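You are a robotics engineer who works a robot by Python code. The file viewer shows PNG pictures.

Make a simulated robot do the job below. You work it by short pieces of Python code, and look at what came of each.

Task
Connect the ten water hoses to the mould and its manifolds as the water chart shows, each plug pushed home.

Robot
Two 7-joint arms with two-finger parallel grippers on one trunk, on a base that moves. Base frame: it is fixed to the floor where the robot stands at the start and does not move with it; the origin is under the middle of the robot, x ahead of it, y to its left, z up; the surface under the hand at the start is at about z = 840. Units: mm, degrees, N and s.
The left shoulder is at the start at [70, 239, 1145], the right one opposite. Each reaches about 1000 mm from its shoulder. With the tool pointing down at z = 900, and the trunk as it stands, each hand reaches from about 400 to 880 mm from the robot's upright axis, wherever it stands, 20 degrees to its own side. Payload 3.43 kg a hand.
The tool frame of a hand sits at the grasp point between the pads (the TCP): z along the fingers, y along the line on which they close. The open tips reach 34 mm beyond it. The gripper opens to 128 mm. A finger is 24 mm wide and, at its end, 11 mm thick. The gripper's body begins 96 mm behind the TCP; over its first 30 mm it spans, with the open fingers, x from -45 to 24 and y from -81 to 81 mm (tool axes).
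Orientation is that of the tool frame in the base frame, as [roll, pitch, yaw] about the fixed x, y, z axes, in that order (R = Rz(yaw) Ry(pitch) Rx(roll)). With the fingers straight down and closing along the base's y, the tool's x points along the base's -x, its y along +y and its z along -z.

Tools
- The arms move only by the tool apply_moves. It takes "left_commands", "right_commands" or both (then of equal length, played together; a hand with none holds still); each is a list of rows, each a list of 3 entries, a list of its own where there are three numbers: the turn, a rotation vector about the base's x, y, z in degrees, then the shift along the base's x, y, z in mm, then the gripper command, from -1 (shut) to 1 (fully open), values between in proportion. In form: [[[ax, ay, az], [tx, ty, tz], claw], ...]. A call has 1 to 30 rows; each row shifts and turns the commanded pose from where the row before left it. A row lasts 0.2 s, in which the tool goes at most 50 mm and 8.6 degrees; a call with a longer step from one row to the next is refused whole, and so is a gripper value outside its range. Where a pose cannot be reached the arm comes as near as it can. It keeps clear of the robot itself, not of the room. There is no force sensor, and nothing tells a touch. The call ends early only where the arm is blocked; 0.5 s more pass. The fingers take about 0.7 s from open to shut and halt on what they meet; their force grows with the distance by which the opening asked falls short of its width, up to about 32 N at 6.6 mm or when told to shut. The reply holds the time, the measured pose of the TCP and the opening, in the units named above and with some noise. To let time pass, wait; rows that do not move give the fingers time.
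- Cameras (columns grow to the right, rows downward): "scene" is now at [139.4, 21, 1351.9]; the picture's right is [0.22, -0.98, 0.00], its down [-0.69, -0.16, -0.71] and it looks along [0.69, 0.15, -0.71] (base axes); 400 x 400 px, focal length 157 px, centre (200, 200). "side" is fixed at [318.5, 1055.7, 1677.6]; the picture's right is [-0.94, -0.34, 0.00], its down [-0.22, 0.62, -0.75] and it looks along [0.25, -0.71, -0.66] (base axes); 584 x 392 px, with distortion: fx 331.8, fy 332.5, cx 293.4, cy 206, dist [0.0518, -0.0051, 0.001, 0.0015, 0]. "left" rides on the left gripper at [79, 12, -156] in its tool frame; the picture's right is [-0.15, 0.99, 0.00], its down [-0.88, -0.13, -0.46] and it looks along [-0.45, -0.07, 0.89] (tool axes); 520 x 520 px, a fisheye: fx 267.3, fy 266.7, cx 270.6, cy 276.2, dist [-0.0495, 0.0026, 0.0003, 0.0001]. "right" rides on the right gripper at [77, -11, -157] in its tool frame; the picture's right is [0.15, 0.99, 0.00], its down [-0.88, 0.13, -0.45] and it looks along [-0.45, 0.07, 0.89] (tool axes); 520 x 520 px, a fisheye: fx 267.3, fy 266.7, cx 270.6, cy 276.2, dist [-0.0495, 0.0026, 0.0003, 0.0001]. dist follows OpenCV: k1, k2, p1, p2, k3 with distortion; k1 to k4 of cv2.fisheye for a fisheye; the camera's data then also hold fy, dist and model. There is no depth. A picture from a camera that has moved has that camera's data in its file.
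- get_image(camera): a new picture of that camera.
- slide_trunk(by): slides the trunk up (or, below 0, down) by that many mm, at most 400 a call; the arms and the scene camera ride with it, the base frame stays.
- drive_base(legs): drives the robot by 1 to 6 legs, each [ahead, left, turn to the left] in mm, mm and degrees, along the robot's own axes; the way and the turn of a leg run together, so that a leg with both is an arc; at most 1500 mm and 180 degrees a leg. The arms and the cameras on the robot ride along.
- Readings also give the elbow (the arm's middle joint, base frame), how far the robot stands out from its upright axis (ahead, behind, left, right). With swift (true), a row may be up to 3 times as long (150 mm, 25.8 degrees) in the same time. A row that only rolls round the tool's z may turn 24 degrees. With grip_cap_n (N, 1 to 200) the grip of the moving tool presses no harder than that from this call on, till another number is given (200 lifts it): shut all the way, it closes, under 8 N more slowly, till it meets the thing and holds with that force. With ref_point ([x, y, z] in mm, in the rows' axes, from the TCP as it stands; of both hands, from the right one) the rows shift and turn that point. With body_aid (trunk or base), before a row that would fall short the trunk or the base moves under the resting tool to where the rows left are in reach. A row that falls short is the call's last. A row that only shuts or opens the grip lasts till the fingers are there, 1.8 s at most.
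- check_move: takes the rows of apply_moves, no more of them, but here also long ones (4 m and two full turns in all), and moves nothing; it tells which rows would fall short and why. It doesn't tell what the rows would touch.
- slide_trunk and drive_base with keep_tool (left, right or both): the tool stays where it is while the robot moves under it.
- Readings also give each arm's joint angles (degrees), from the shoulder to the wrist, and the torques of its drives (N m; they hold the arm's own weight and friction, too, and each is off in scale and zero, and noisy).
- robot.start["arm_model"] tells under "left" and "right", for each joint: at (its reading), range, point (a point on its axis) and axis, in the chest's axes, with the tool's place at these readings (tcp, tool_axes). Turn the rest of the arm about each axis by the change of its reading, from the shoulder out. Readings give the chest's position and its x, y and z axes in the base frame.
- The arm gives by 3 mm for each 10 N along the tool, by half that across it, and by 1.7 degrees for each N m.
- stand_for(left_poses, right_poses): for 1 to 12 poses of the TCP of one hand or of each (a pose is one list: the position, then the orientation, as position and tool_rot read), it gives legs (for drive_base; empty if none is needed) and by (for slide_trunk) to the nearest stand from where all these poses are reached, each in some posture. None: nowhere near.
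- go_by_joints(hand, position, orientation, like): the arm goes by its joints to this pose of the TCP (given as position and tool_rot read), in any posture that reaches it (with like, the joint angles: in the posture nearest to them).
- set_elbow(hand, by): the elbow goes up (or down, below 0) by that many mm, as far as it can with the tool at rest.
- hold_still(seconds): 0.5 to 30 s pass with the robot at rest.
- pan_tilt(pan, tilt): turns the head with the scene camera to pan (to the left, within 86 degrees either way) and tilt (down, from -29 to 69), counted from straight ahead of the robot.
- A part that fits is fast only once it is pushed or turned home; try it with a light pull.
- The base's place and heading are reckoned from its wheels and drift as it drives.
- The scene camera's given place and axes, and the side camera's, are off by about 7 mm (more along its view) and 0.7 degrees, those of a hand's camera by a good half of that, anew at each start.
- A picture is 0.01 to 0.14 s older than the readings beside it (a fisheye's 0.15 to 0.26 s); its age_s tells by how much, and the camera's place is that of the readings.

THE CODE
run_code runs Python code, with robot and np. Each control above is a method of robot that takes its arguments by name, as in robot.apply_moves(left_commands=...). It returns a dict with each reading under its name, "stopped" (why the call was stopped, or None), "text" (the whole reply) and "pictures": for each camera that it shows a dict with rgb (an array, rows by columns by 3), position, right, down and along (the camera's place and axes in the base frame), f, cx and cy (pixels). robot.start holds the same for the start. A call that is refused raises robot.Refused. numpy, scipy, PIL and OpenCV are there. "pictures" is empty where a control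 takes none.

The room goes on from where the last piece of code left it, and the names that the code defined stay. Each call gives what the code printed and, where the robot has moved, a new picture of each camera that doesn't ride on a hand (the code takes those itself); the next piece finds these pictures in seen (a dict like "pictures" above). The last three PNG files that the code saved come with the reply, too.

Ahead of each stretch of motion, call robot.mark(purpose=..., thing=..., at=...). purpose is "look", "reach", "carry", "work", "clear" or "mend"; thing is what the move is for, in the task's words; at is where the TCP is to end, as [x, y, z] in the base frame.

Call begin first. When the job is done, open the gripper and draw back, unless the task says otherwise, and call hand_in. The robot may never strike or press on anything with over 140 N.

Request:
begin()

```text
The code runs in /workdir/runs/start0.
time: 0.0
left_position: [413.2, 391.1, 1272.7]
left_tool_rot: [-180.0, 0.0, -179.9]
left_opening: 127.8
left_joint angles: [-1.3, 135.0, 25.7, 105.5, 139.4, -94.8, 29.1]
left_joint torques: [9.47, 12.53, 6.63, -5.25, 0.01, -0.06, -0.02]
left_elbow: [104.7, 533.3, 1456.5]
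right_position: [523.4, -7.7, 1254.9]
right_tool_rot: [180.0, -0.1, 179.9]
right_opening: 128.3
right_joint angles: [115.5, 12.5, -70.5, 84.7, 114.9, -115.1, 82.3]
right_joint torques: [24.29, 1.11, 7.39, -2.15, 0.09, 0.07, 0.16]
right_elbow: [451.4, -299.5, 1337.9]
trunk travel left (down, up): [-625.0, 315.0]
robot x, y, heading: [-1.0, 1.3, 0.1]
stands out: [568.0, 299.0, 622.0, 379.0]
chest position: [3.6, 1.5, 1146.0]
chest axes: [[1.0, 0.0, -0.0032], [0.0, 1.0, -0.0013], [0.0032, 0.0013, 1.0]]
head pan, tilt: [12.7, 44.9]
at 0 s; pictures: scene, side
```

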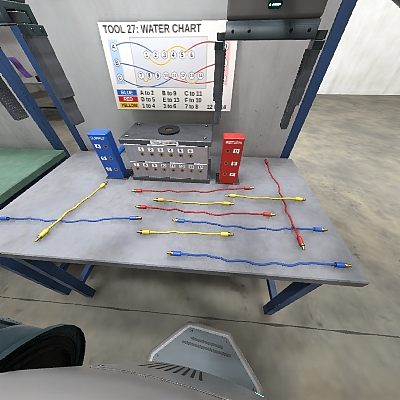

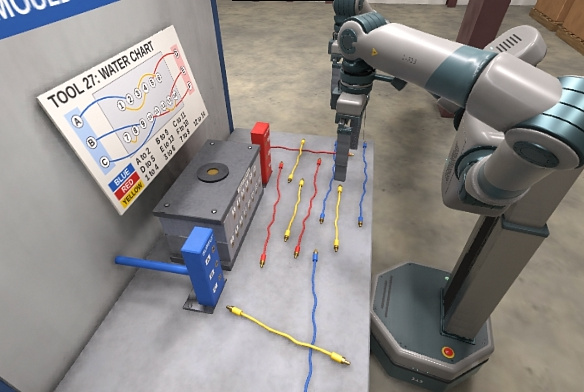

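```python
from PIL import Image
import cv2, json
print(robot.start.keys())
print({k:v for k,v in robot.start.items() if k not in('pictures','text')})
P={}
for c in ['scene','side','left','right']:
    r=robot.get_image(camera=c)
    print(r.keys())
    p=r['pictures'][c]; P[c]=p
    print(c,{k:v for k,v in p.items() if k!='rgb'})
def sv(im,name,s=2):
    im=np.asarray(im)
    Image.fromarray(cv2.resize(im,None,fx=s,fy=s,interpolation=cv2.INTER_CUBIC)).save(name)
sv(P['scene']['rgb'],'a.png',3);sv(P['left']['rgb'],'b.png',2);sv(P['right']['rgb'],'c.png',2)
```

```text
dict_keys(['stopped', 'text', 'time', 'left_position', 'left_tool_rot', 'left_opening', 'left_joint angles', 'left_joint torques', 'left_elbow', 'right_position', 'right_tool_rot', 'right_opening', 'right_joint angles', 'right_joint torques', 'right_elbow', 'trunk travel left (down, up)', 'robot x, y, heading', 'stands out', 'chest position', 'chest axes', 'head pan, tilt', 'pictures', 'arm_model'])
{'stopped': None, 'time': 0.0, 'left_position': [413.2, 391.1, 1272.7], 'left_tool_rot': [-180.0, 0.0, -179.9], 'left_opening': 127.8, 'left_joint angles': [-1.3, 135.0, 25.7, 105.5, 139.4, -94.8, 29.1], 'left_joint torques': [9.47, 12.53, 6.63, -5.25, 0.01, -0.06, -0.02], 'left_elbow': [104.7, 533.3, 1456.5], 'right_position': [523.4, -7.7, 1254.9], 'right_tool_rot': [180.0, -0.1, 179.9], 'right_opening': 128.3, 'right_joint angles': [115.5, 12.5, -70.5, 84.7, 114.9, -115.1, 82.3], 'right_joint torques': [24.29, 1.11, 7.39, -2.15, 0.09, 0.07, 0.16], 'right_elbow': [451.4, -299.5, 1337.9], 'trunk travel left (down, up)': [-625.0, 315.0], 'robot x, y, heading': [-1.0, 1.3, 0.1], 'stands out': [568.0, 299.0, 622.0, 379.0], 'chest position': [3.6, 1.5, 1146.0], 'chest axes': [[1.0, 0.0, -0.0032], [0.0, 1.0, -0.0013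], [0.0032, 0.0013, 1.0]], 'head pan, tilt': [12.7, 44.9], 'arm_model': {'left': {'at': [-1.34, 135.04, 25.65, 105.54, 139.41, -94.75, 29.13], 'range': [[-66.0, 170.0], [-23.0, 147.0], [-147.0, 147.0], [2.0, 144.0], [-164.0, 164.0], [-115.0, 115.0], [-172.0, 172.0]], 'point': [[66.3, 161.8, 0.8], [66.3, 237.9, 0.9], [68.1, 328.6, 91.9], [102.0, 530.2, 313.7], [204.2, 497.5, 347.9], [403.4, 386.6, 367.8], [403.7, 386.7, 312.8]], 'axis': [[0.0, -1.0, -0.0013], [0.9998, 0.0, -0.0201], [-0.0142, -0.7057, -0.7084], [0.42, 0.6387, -0.6447], [-0.8704, 0.4846, -0.087], [-0.4861, -0.8739, -0.0046], [-0.0059, -0.002, 1.0]], 'slides': [False, False, False, False, False, False, False], 'tcp': [404.8, 387.1, 131.8], 'tool_axes': [[-1.0, -0.0009, -0.0059], [-0.0009, 1.0, 0.002], [0.0059, 0.002, -1.0]]}, 'right': {'at': [115.53, 12.48, -70.54, 84.74, 114.92, -115.13, 82.35], 'range': [[-66.0, 170.0], [-23.0, 147.0], [-147.0, 147.0], [2.0, 144.0], [-164.0, 164.0], [-115.0, 115.0], [-172.0, 172.0]], 'point': [[66.3, -164.8, 0.4], [66.3, -241.0, 0.3], [179.4, -268.8, 54.7], [444.4, -303.7, 194.3], [485.8, -217.0, 252.9], [513.1, -11.8, 350.6], [513.4, -11.7, 295.6]], 'axis': [[0.0, -1.0, -0.0013], [0.4339, 0.0012, -0.901], [0.8797, -0.2166, 0.4233], [-0.4739, -0.3264, 0.8178], [0.1194, 0.8963, 0.427], [0.9909, -0.1346, 0.0053], [0.0056, 0.0019, -1.0]], 'slides': [False, False, False, False, False, False, False], 'tcp': [514.4, -11.4, 114.6], 'tool_axes': [[-1.0, 0.0014, -0.0056], [0.0014, 1.0, 0.0019], [0.0056, 0.0019, -1.0]]}}}
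dict_keys(['stopped', 'text', 'taken', 'pictures'])
scene {'position': array([ 139.4,   21. , 1351.9]), 'right': array([ 2.197e-01, -9.756e-01,  6.000e-04]), 'down': array([-0.6904, -0.1559, -0.7064]), 'along': array([ 0.6892,  0.1548, -0.7078]), 'f': 156.9, 'cx': 200.0, 'cy': 200.0, 'age_s': 0.136}
dict_keys(['stopped', 'text', 'taken', 'pictures'])
side {'position': array([ 318.5, 1055.7, 1677.6]), 'right': array([-0.9414, -0.3372,  0.    ]), 'down': array([-0.2229,  0.6223, -0.7504]), 'along': array([ 0.253 , -0.7064, -0.661 ]), 'f': 331.8, 'cx': 293.4, 'cy': 206.0, 'fy': 332.5, 'dist': array([ 0.0518, -0.0051,  0.001 ,  0.0015,  0.    ]), 'model': 'radial', 'age_s': 0.12}
dict_keys(['stopped', 'text', 'taken', 'pictures'])
left {'position': array([ 334.4,  402. , 1428.5]), 'right': array([ 0.1455,  0.9894, -0.0015]), 'down': array([ 0.8811, -0.1289,  0.4549]), 'along': array([ 0.4499, -0.0675, -0.8905]), 'f': 267.3, 'cx': 270.6, 'cy': 276.2, 'fy': 266.7, 'dist': array([-0.0495,  0.0026,  0.0003,  0.0001]), 'model': 'fisheye', 'age_s': 0.212}
dict_keys(['stopped', 'text', 'taken', 'pictures'])
right {'position': array([ 444.7,  -17.5, 1413.1]), 'right': array([-1.440e-01,  9.896e-01, -2.000e-04]), 'down': array([0.881 , 0.1283, 0.4554]), 'along': array([ 0.4507,  0.0655, -0.8903]), 'f': 267.3, 'cx': 270.6, 'cy': 276.2, 'fy': 266.7, 'dist': array([-0.0495,  0.0026,  0.0003,  0.0001]), 'model': 'fisheye', 'age_s': 0.182}
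at 0 s; pictures: a.png, b.png, c.png
```

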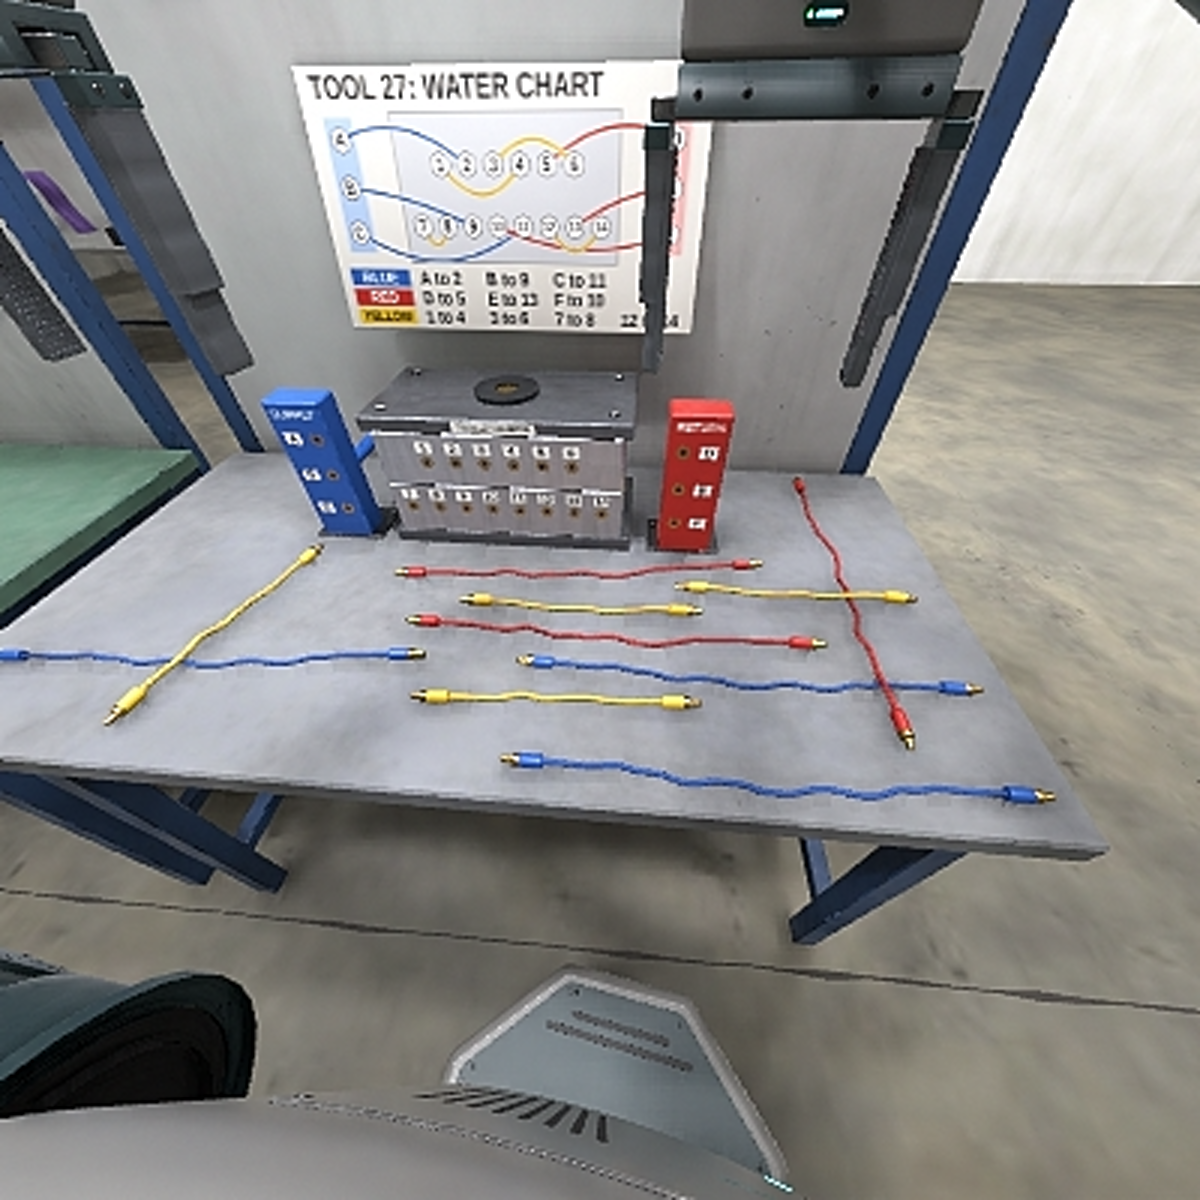

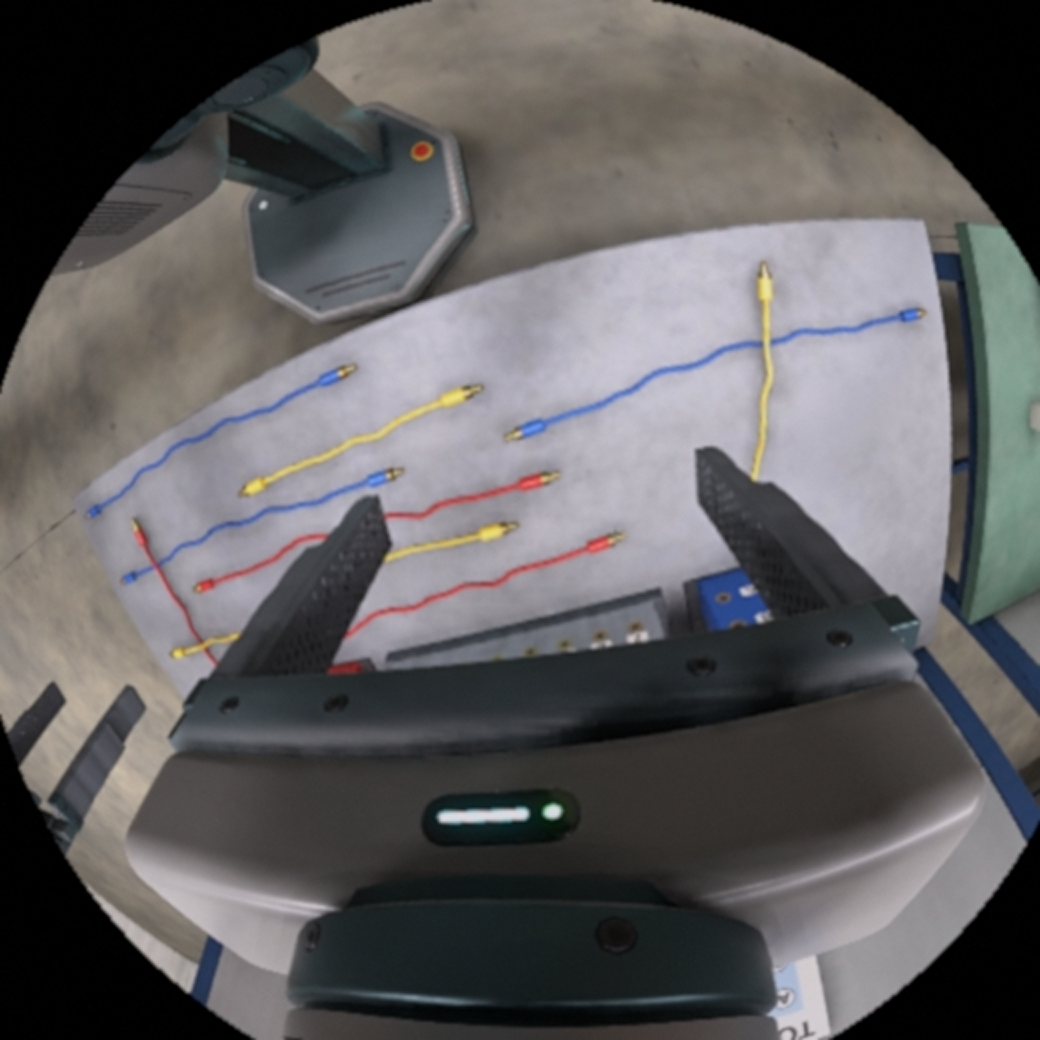

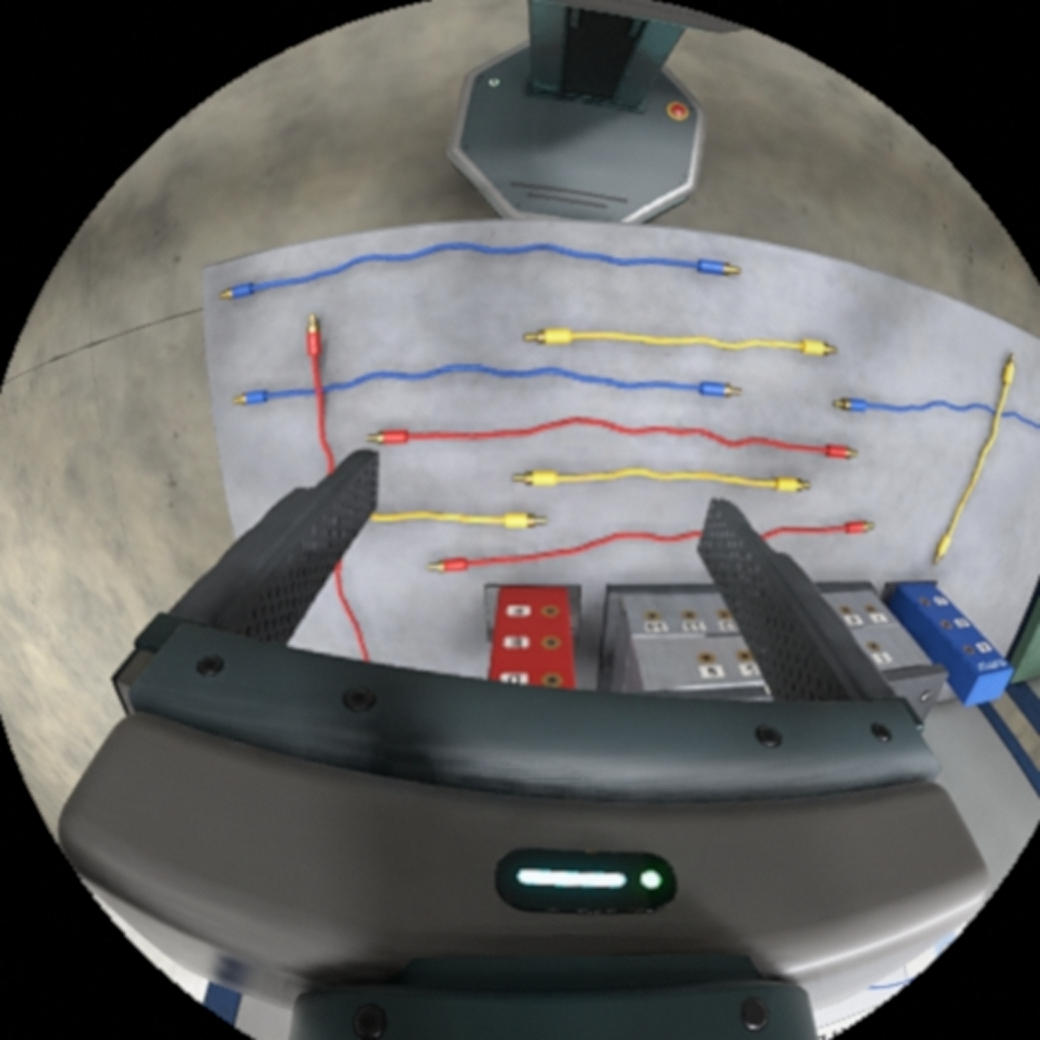

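```python
def avg(c,n=8):
    L=[robot.get_image(camera=c)['pictures'][c] for i in range(n)]
    p=dict(L[0]); p['rgb']=np.mean([l['rgb'].astype(float) for l in L],0).round().astype(np.uint8)
    for k in['position','right','down','along']: p[k]=np.mean([l[k] for l in L],0)
    return p
P0={c:avg(c) for c in P}
def crop(p,x0,y0,x1,y1,s,name=None,grid=0):
    im=p['rgb'] if isinstance(p,dict) else p
    o=cv2.resize(im[y0:y1,x0:x1],None,fx=s,fy=s,interpolation=cv2.INTER_CUBIC)
    if grid:
        o=o.copy()
        for x in range((x0//grid+1)*grid,x1,grid):
            X=int((x-x0+0.5)*s); cv2.line(o,(X,0),(X,8),(0,255,0),1); cv2.putText(o,str(x),(X-12,20),0,0.4,(0,255,0),1)
        for y in range((y0//grid+1)*grid,y1,grid):
            Y=int((y-y0+0.5)*s); cv2.line(o,(0,Y),(8,Y),(0,255,0),1); cv2.putText(o,str(y),(10,Y+4),0,0.4,(0,255,0),1)
    if name: Image.fromarray(o).save(name)
    return o
crop(P0['scene'],80,10,260,200,6,'a.png',10)
crop(P0['side'],20,10,300,330,4,'b.png',20)
crop(P0['side'],200,110,390,392,4,'c.png',20)
```

```text
at 0 s; pictures: a.png, b.png, c.png
```

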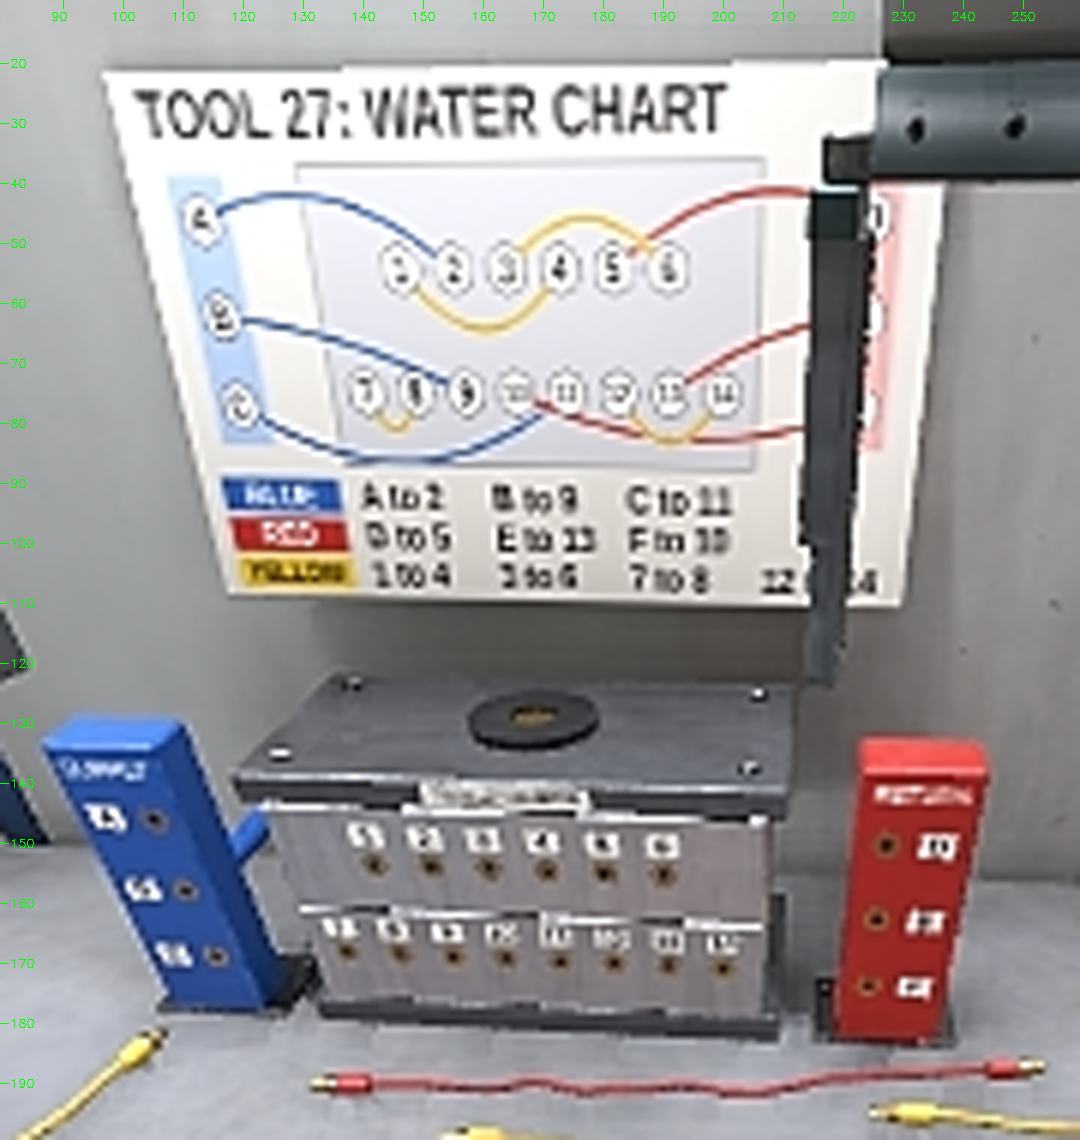

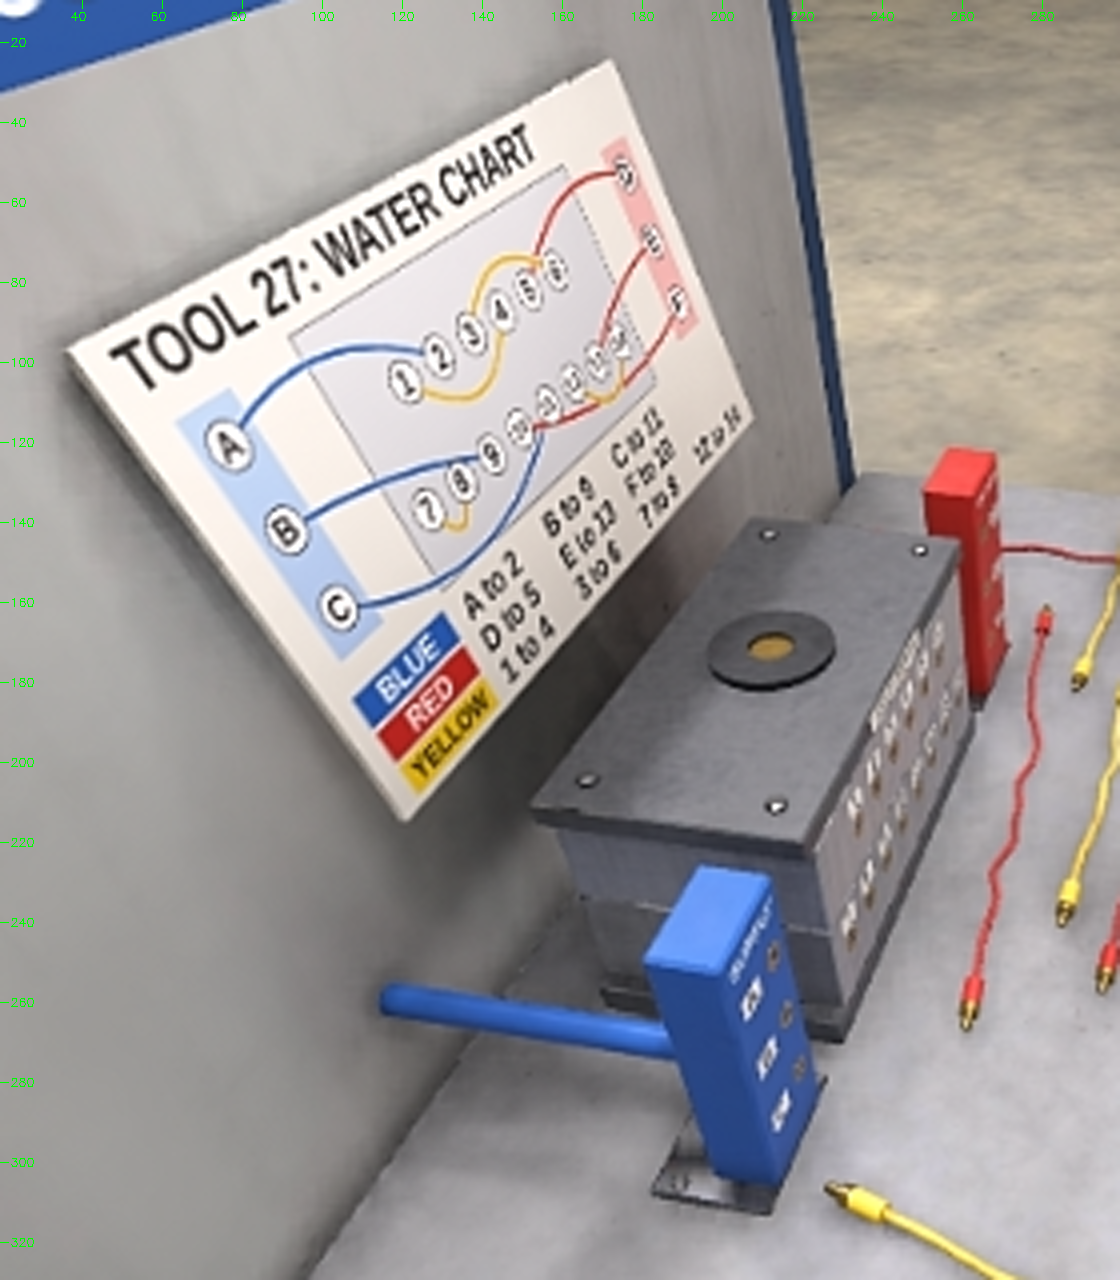

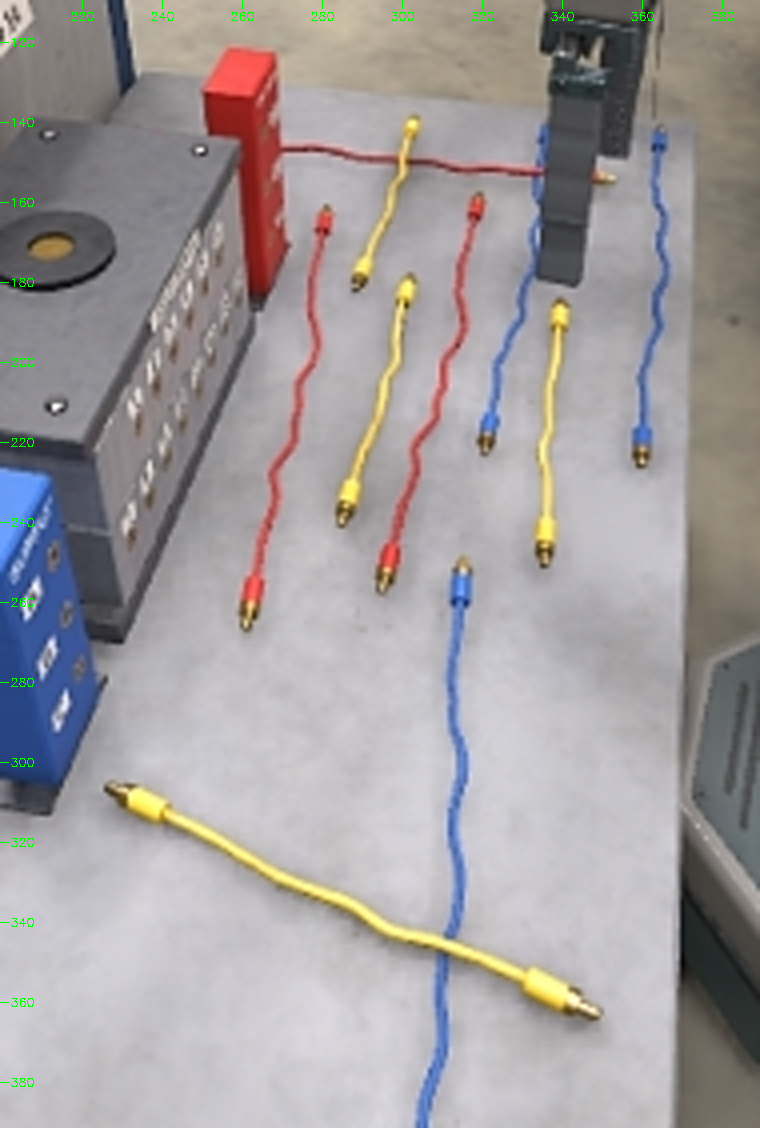

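```python
from scipy.spatial.transform import Rotation as Rot
from scipy.optimize import least_squares
np.set_printoptions(precision=2,suppress=True,linewidth=150)
def camR(p):
    M=np.array([p['right'],p['down'],p['along']],float)
    U,_,Vt=np.linalg.svd(M); return U@Vt
def proj(p,X):
    X=np.atleast_2d(np.asarray(X,float))
    Y=(X-np.array(p['position']))@camR(p).T
    fx=p['f'];fy=p.get('fy',fx);m=p.get('model')
    if m=='fisheye':
        r=np.hypot(Y[:,0],Y[:,1])+1e-12; th=np.arctan2(r,Y[:,2]);k=p['dist']
        td=th*(1+k[0]*th**2+k[1]*th**4+k[2]*th**6+k[3]*th**8)
        x=Y[:,0]/r*td;y=Y[:,1]/r*td
    else:
        x=Y[:,0]/Y[:,2];y=Y[:,1]/Y[:,2]
        if m=='radial':
            k1,k2,p1,p2,k3=p['dist'];r2=x*x+y*y;d=1+k1*r2+k2*r2**2+k3*r2**3
            x,y=x*d+2*p1*x*y+p2*(r2+2*x*x),y*d+p1*(r2+2*y*y)+2*p2*x*y
    return np.stack([fx*x+p['cx'],fy*y+p['cy']],1)
def ray(p,uv):
    uv=np.atleast_2d(np.asarray(uv,float))
    fx=p['f'];fy=p.get('fy',fx);m=p.get('model')
    x=(uv[:,0]-p['cx'])/fx;y=(uv[:,1]-p['cy'])/fy
    if m=='fisheye':
        td=np.hypot(x,y)+1e-12;th=td.copy();k=p['dist']
        for i in range(20): th=td/(1+k[0]*th**2+k[1]*th**4+k[2]*th**6+k[3]*th**8)
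        d=np.stack([x/td*np.sin(th),y/td*np.sin(th),np.cos(th)],1)
    else:
        if m=='radial':
            o=cv2.undistortPoints(np.stack([x,y],1)[:,None],np.eye(3),np.array(p['dist']))[:,0];x,y=o[:,0],o[:,1]
        d=np.stack([x,y,np.ones_like(x)],1);d/=np.linalg.norm(d,axis=1)[:,None]
    return d@camR(p)
def onplane(p,uv,val,ax=2):
    d=ray(p,uv);o=np.array(p['position']);t=(val-o[ax])/d[:,ax];return o+d*t[:,None]
def tri(obs):
    A=np.zeros((3,3));b=np.zeros(3)
    for p,uv in obs:
        d=ray(p,uv)[0];M=np.eye(3)-np.outer(d,d);A+=M;b+=M@np.array(p['position'])
    X=np.linalg.solve(A,b)
    return X,[float(np.linalg.norm(proj(p,X)[0]-uv).round(1)) for p,uv in obs]
def warp(p,O,U,V,nu,nv):
    uu,vv=np.meshgrid(np.arange(nu),np.arange(nv))
    X=np.array(O)+uu[...,None]*np.array(U)+vv[...,None]*np.array(V)
    q=proj(p,X.reshape(-1,3)).reshape(nv,nu,2).astype(np.float32)
    return cv2.remap(p['rgb'],q[...,0],q[...,1],cv2.INTER_CUBIC)
def top(p,z=848,x0=300,x1=950,y0=-480,y1=900,s=1.0,name=None,g=50):
    o=warp(p,[x1,y1,z],[0,-1/s,0],[-1/s,0,0],int((y1-y0)*s),int((x1-x0)*s)).copy()
    for y in range(int(np.ceil(y0/g)*g),int(y1),g):
        X=int((y1-y)*s);cv2.line(o,(X,0),(X,8),(0,255,0),1);cv2.putText(o,str(y),(X-12,20),0,0.4,(0,255,0),1)
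        for x in range(int(np.ceil(x0/g)*g),int(x1),g): cv2.circle(o,(X,int((x1-x)*s)),1,(0,255,0),-1)
    for x in range(int(np.ceil(x0/g)*g),int(x1),g):
        Y=int((x1-x)*s);cv2.putText(o,str(x),(2,Y+4),0,0.4,(0,255,0),1)
    if name: Image.fromarray(o).save(name)
    return o
top(P0['scene'],name='a.png');top(P0['right'],name='b.png');
Image.fromarray(np.vstack([top(P0['side']),top(P0['left'])])).save('c.png')
```

```text
at 0 s; pictures: a.png, b.png, c.png
```

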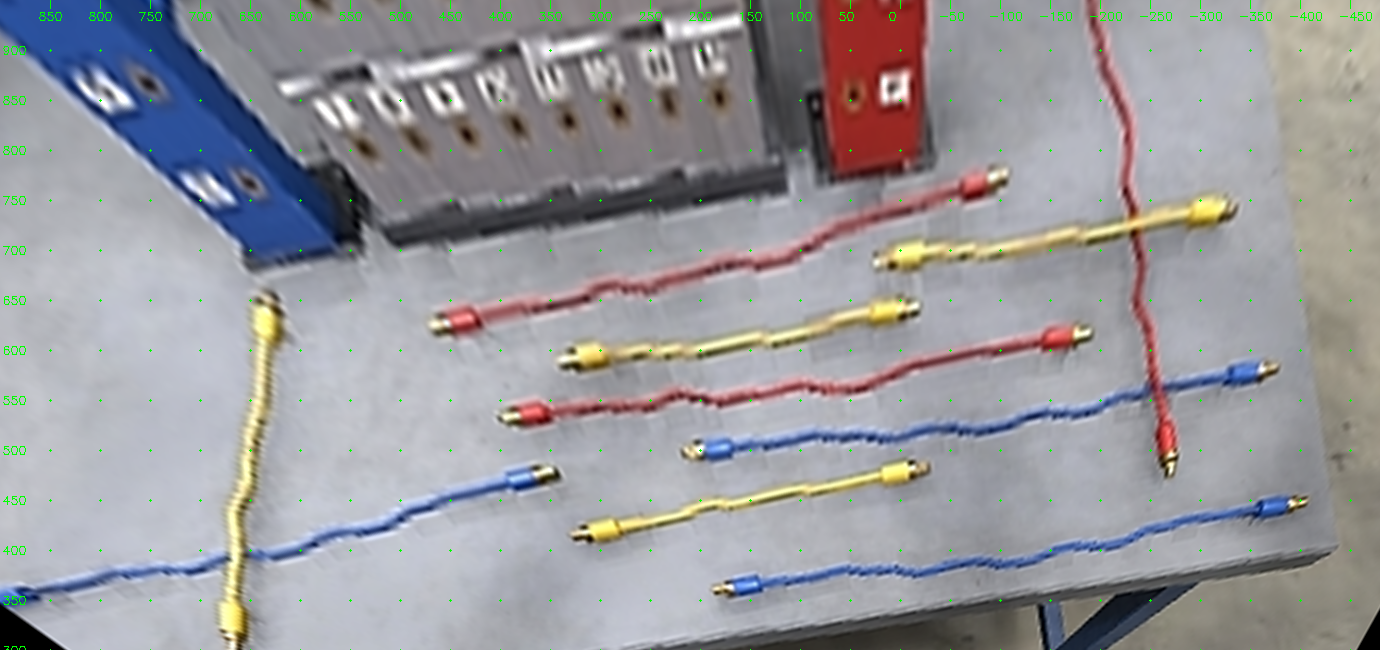

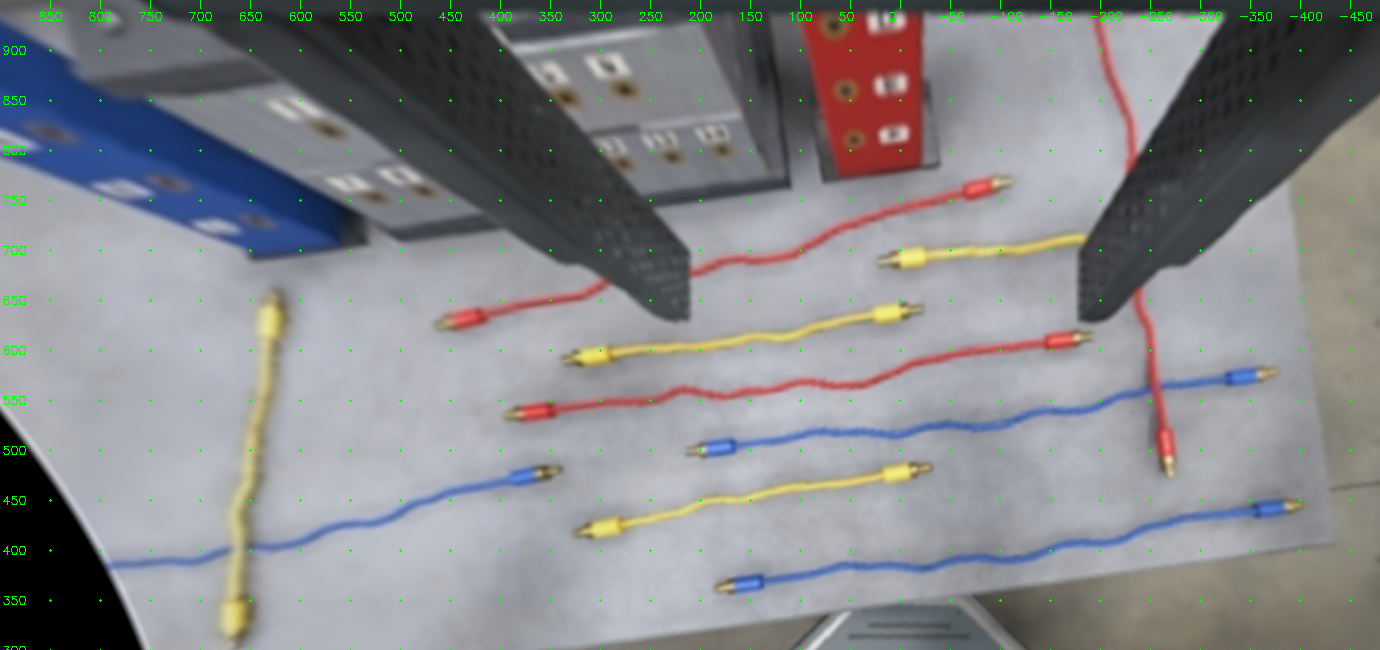

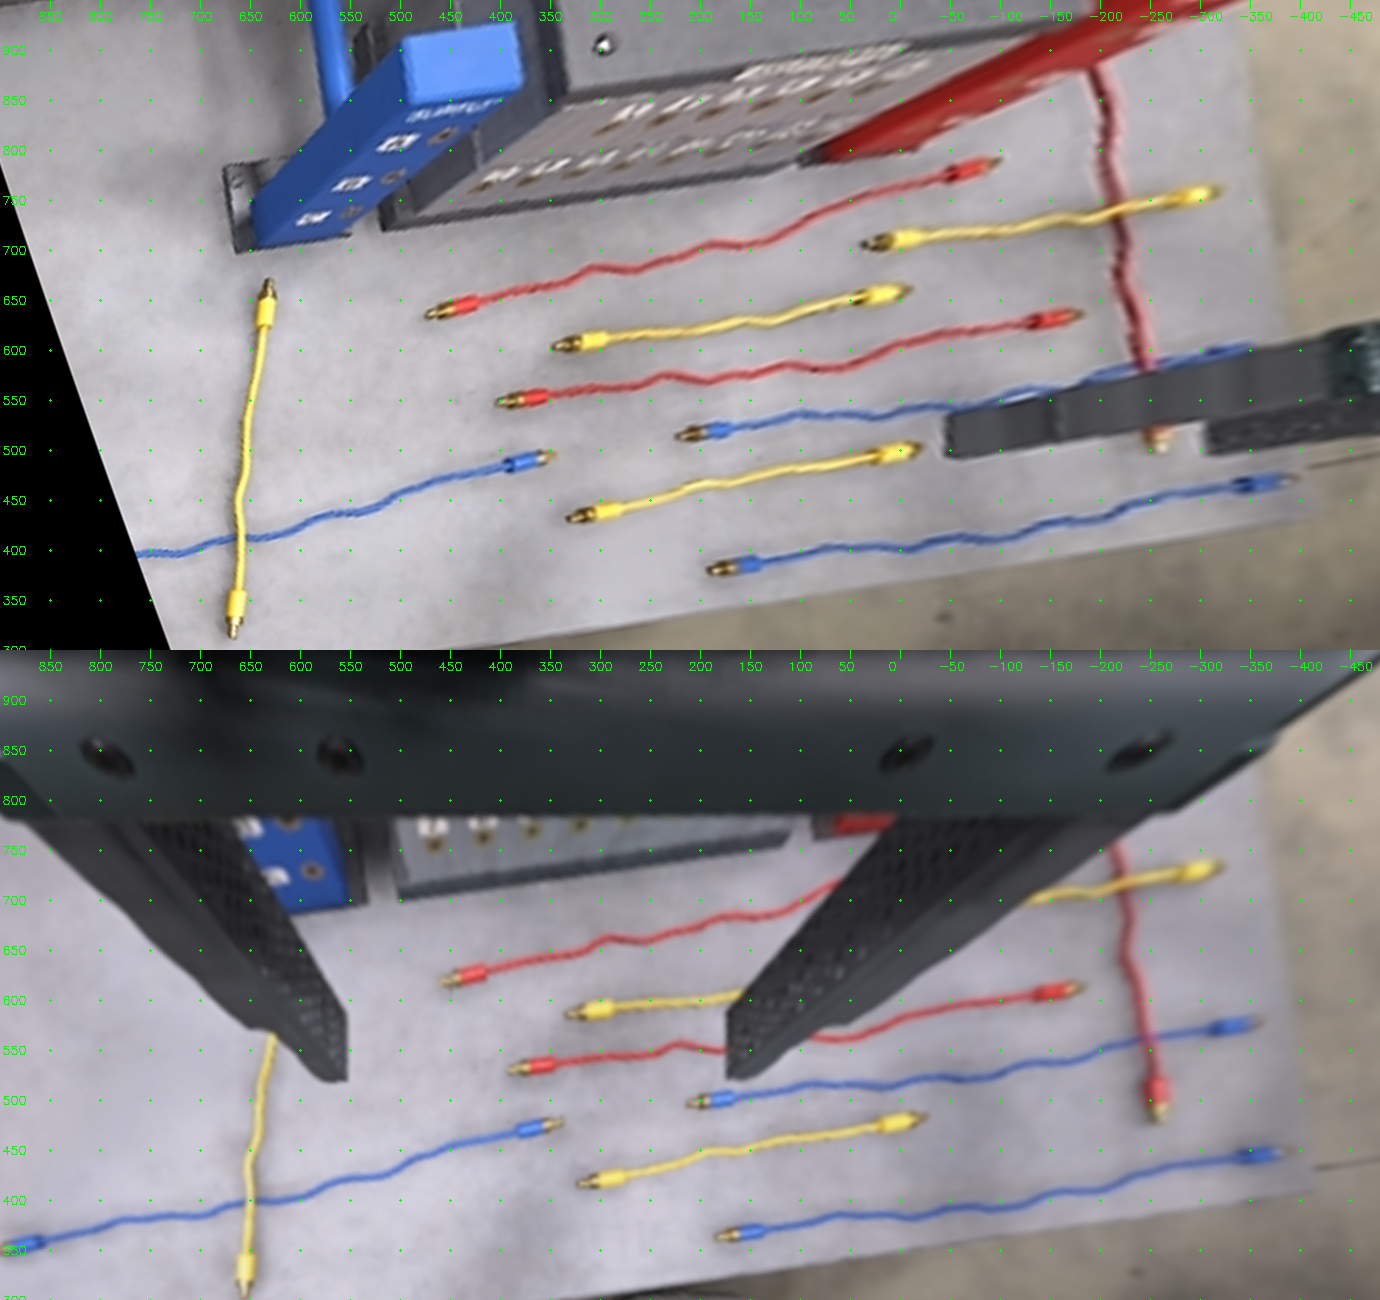

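```python
crop(P0['right'],230,270,520,360,5,'a.png',10)
a=crop(P0['left'],180,260,400,350,6,None,10)
b=crop(P0['scene'],85,125,250,190,8,None,10)
Image.fromarray(np.vstack([a,b])).save('b.png')
a=crop(P0['right'],100,130,240,300,5,None,10)
b=crop(P0['scene'],230,150,360,275,6,None,10)
c=np.zeros((850,1480,3),np.uint8);c[:,:700]=a;c[:750,700:]=b
Image.fromarray(c).save('c.png')
```

```text
at 0 s; pictures: a.png, b.png, c.png
```

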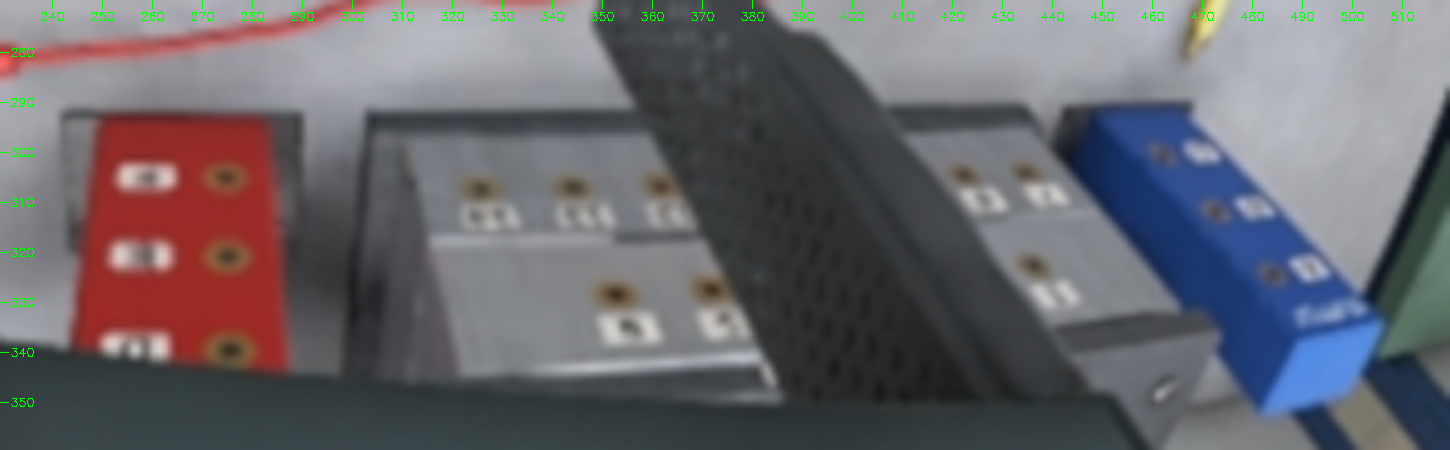

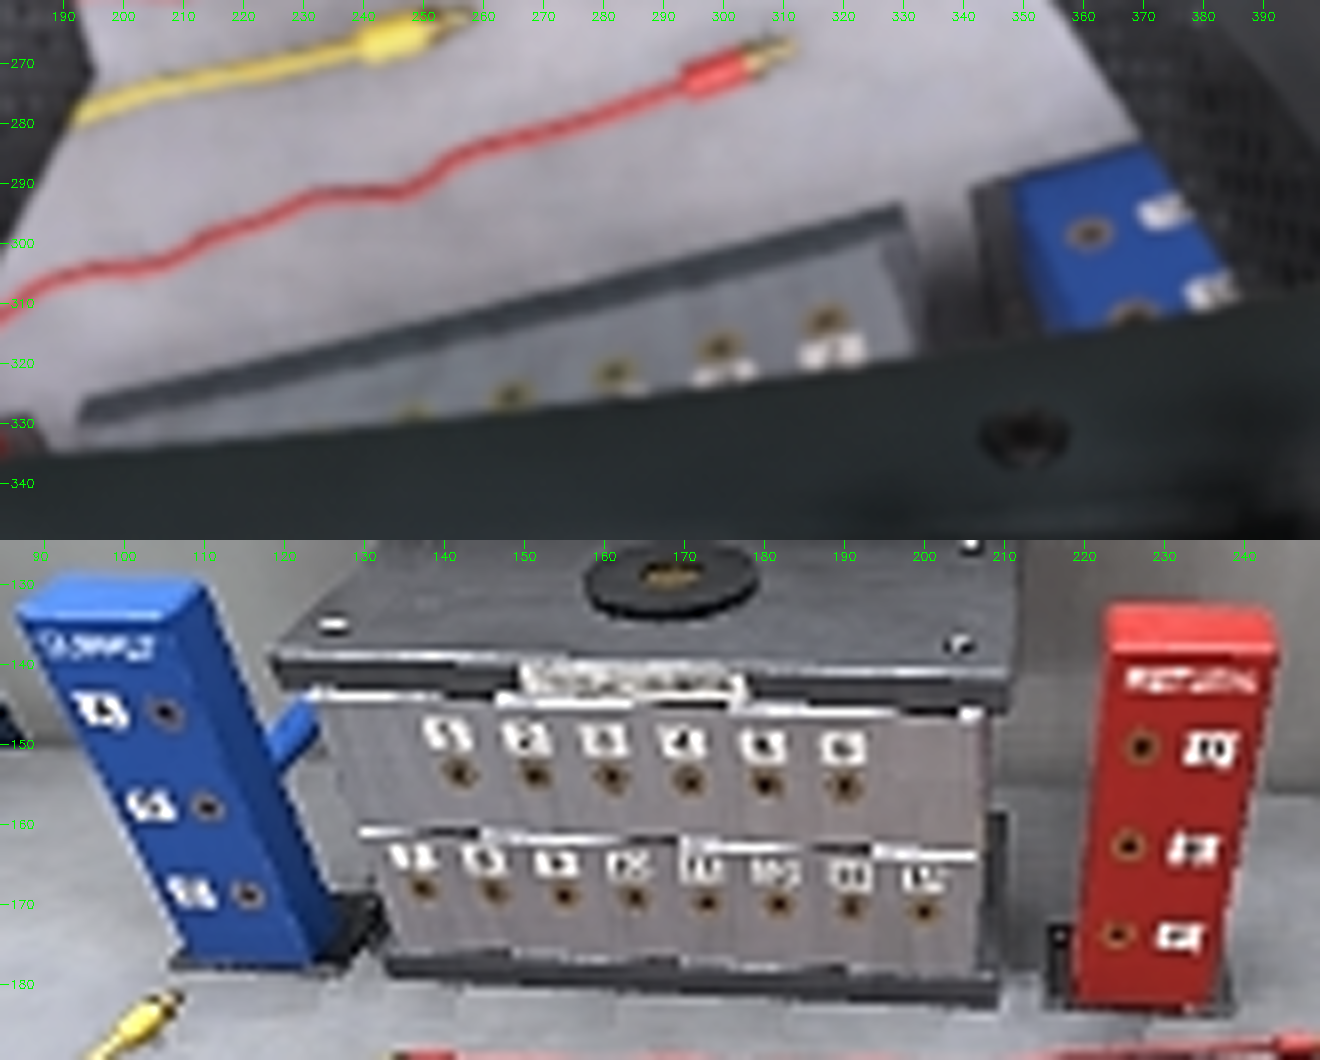

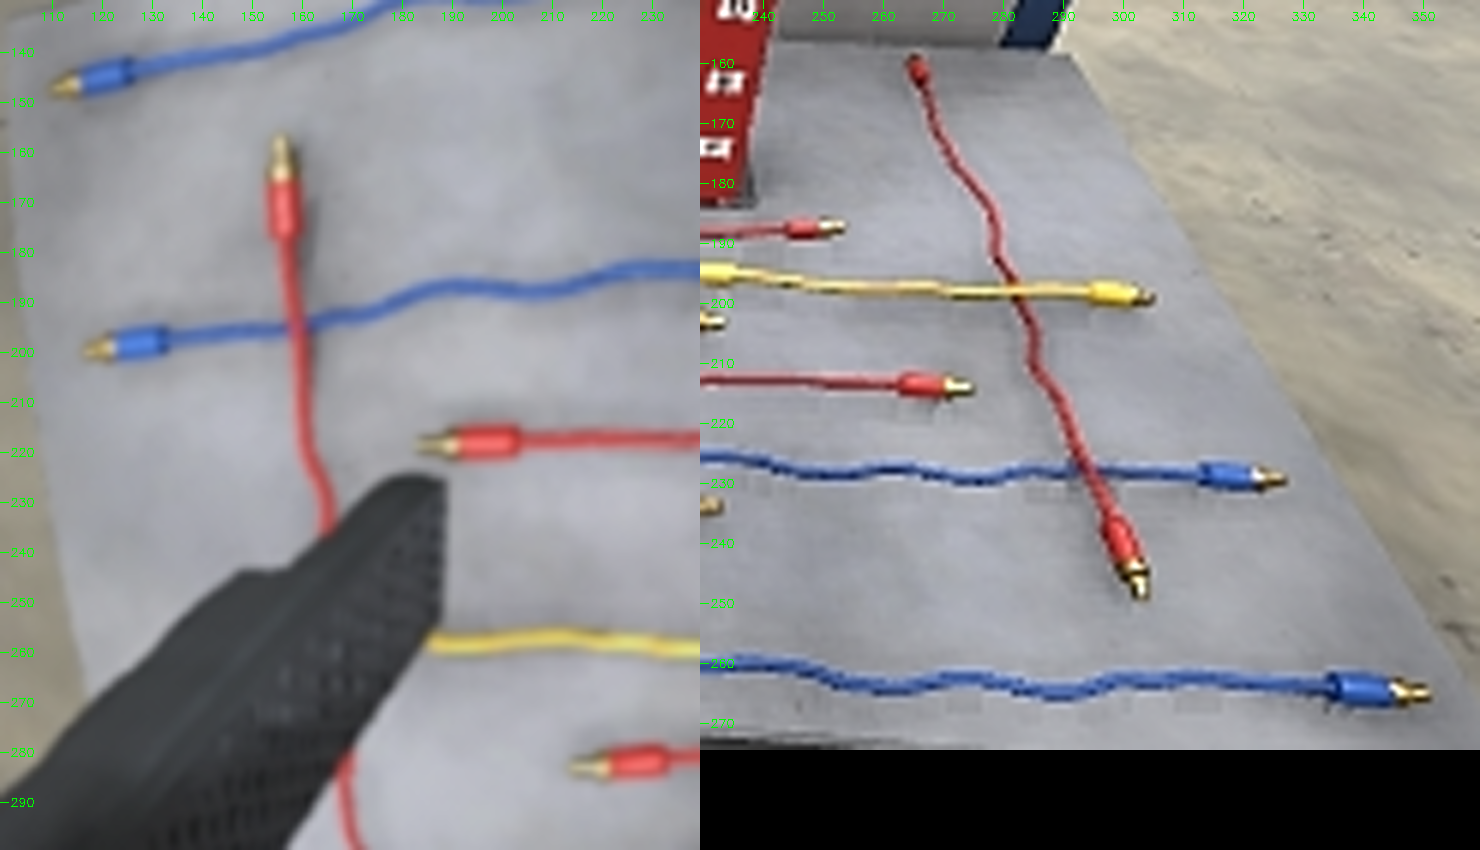

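```python
def cv_(x0,y0,s,pts,oy=0): return {k:np.array([x0+(u+.5)/s-.5,y0+(v-oy+.5)/s-.5]) for k,(u,v) in pts.items()}
oS=cv_(85,125,8,{'A':(165,712),'B':(207,807),'C':(248,894),'1':(459,774),'2':(535,776),'3':(612,778),'4':(690,782),'5':(766,784),'6':(845,787),
 '7':(423,888),'8':(493,892),'9':(564,895),'10':(635,898),'11':(707,902),'12':(779,904),'13':(851,907),'14':(924,911),'D':(1141,747),'E':(1129,846),'F':(1117,933)},540)
oR=cv_(230,270,5,{'F':(226,177),'E':(228,257),'D':(230,351),'14':(480,189),'13':(573,187),'12':(660,186),'6':(617,294),'5':(712,290),'8':(963,175),'7':(1026,172),'1':(1033,264),'C':(1161,154),'B':(1215,211),'A':(1272,274)})
oL=cv_(180,260,6,{'C':(1090,233),'7':(827,321),'8':(720,347),'9':(615,372),'10':(511,397)})
oD=cv_(20,10,4,{'A':(773,957),'B':(786,1015),'C':(798,1069)})
for k in oS:
    obs=[(P0[c],o[k]) for c,o in (('scene',oS),('right',oR),('left',oL),('side',oD)) if k in o]
    if len(obs)>1: print(k,*tri(obs))
AM=robot.start['arm_model']
def fk(hand,q):
    m=AM[hand];T=np.eye(4);pts=[]
    for i in range(7):
        a=np.array(m['axis'][i]);a/=np.linalg.norm(a);p=np.array(m['point'][i])
        pts.append(T[:3,:3]@p+T[:3,3])
        R=Rot.from_rotvec(a*np.radians(q[i]-m['at'][i])).as_matrix()
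        A=np.eye(4);A[:3,:3]=R;A[:3,3]=p-R@p;T=T@A
    return T[:3,:3]@np.array(m['tcp'])+T[:3,3],T[:3,:3]@np.array(m['tool_axes']).T,np.array(pts)
for h in('left','right'):
    print(np.linalg.norm(np.diff(np.vstack([AM[h]['point'],AM[h]['tcp']]),axis=0),axis=1))
```

```text
A [ 705.4   586.44 1021.68] [0.6, 0.9, 1.6]
B [705.63 585.95 961.42] [0.8, 1.2, 1.9]
C [703.77 581.09 898.72] [1.2, 0.3, 4.1, 3.1]
1 [726.09 425.89 989.02] [0.4, 0.7]
5 [749.7  247.68 991.75] [0.5, 1.0]
6 [754.18 202.76 993.23] [0.4, 0.9]
7 [710.7  460.04 916.73] [0.8, 1.7, 1.7]
8 [716.59 416.65 916.53] [0.8, 1.7, 1.7]
9 [714.21 372.36 922.71] [0.2, 0.5]
10 [721.03 329.81 922.32] [0.3, 0.5]
12 [748.46 246.24 912.18] [0.5, 0.9]
13 [752.98 201.87 913.74] [0.5, 1.0]
14 [759.89 157.92 912.94] [0.5, 1.0]
D [ 774.71   42.29 1025.73] [0.5, 1.2]
E [774.17  41.96 965.61] [0.4, 0.9]
F [772.83  41.92 906.49] [0.5, 1.0]
[ 76.1  128.49 301.64 112.62 228.86  55.   181.  ]
[ 76.2  128.54 301.55 112.54 228.91  55.   181.  ]
at 0 s; pictures: none, as the robot has not moved
```

```python
crop(P0['scene'],205,0,345,140,8,'a.png',10)
crop(P0['side'],310,0,420,200,6,'b.png',10)
ang=np.radians(8.0)
ED=np.array([np.cos(ang),np.sin(ang),0]);EL=np.array([-np.sin(ang),np.cos(ang),0]);EZ=np.array([0,0,1.])
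def B(d,l,z): return d*ED+l*EL+z*EZ
def toB(X): X=np.asarray(X);return np.stack([X@ED,X@EL,X@EZ],-1)
def front(p,d=770,l0=-200,l1=600,z0=820,z1=1120,s=1.8,g=50):
    o=warp(p,B(d,l1,z1),-EL/s,-EZ/s,int((l1-l0)*s),int((z1-z0)*s)).copy()
    for y in range(int(np.ceil(l0/g)*g),int(l1),g):
        X=int((l1-y)*s);cv2.putText(o,str(y),(X-12,12),0,0.4,(0,255,0),1)
        for x in range(int(np.ceil(z0/g)*g),int(z1),g): cv2.circle(o,(X,int((z1-x)*s)),1,(0,255,0),-1)
    for x in range(int(np.ceil(z0/g)*g),int(z1),g):
        cv2.putText(o,str(x),(2,int((z1-x)*s)+4),0,0.4,(0,255,0),1)
    return o
Image.fromarray(np.vstack([front(P0['scene']),front(P0['right'])])).save('c.png')
```

```text
at 0 s; pictures: a.png, b.png, c.png
```

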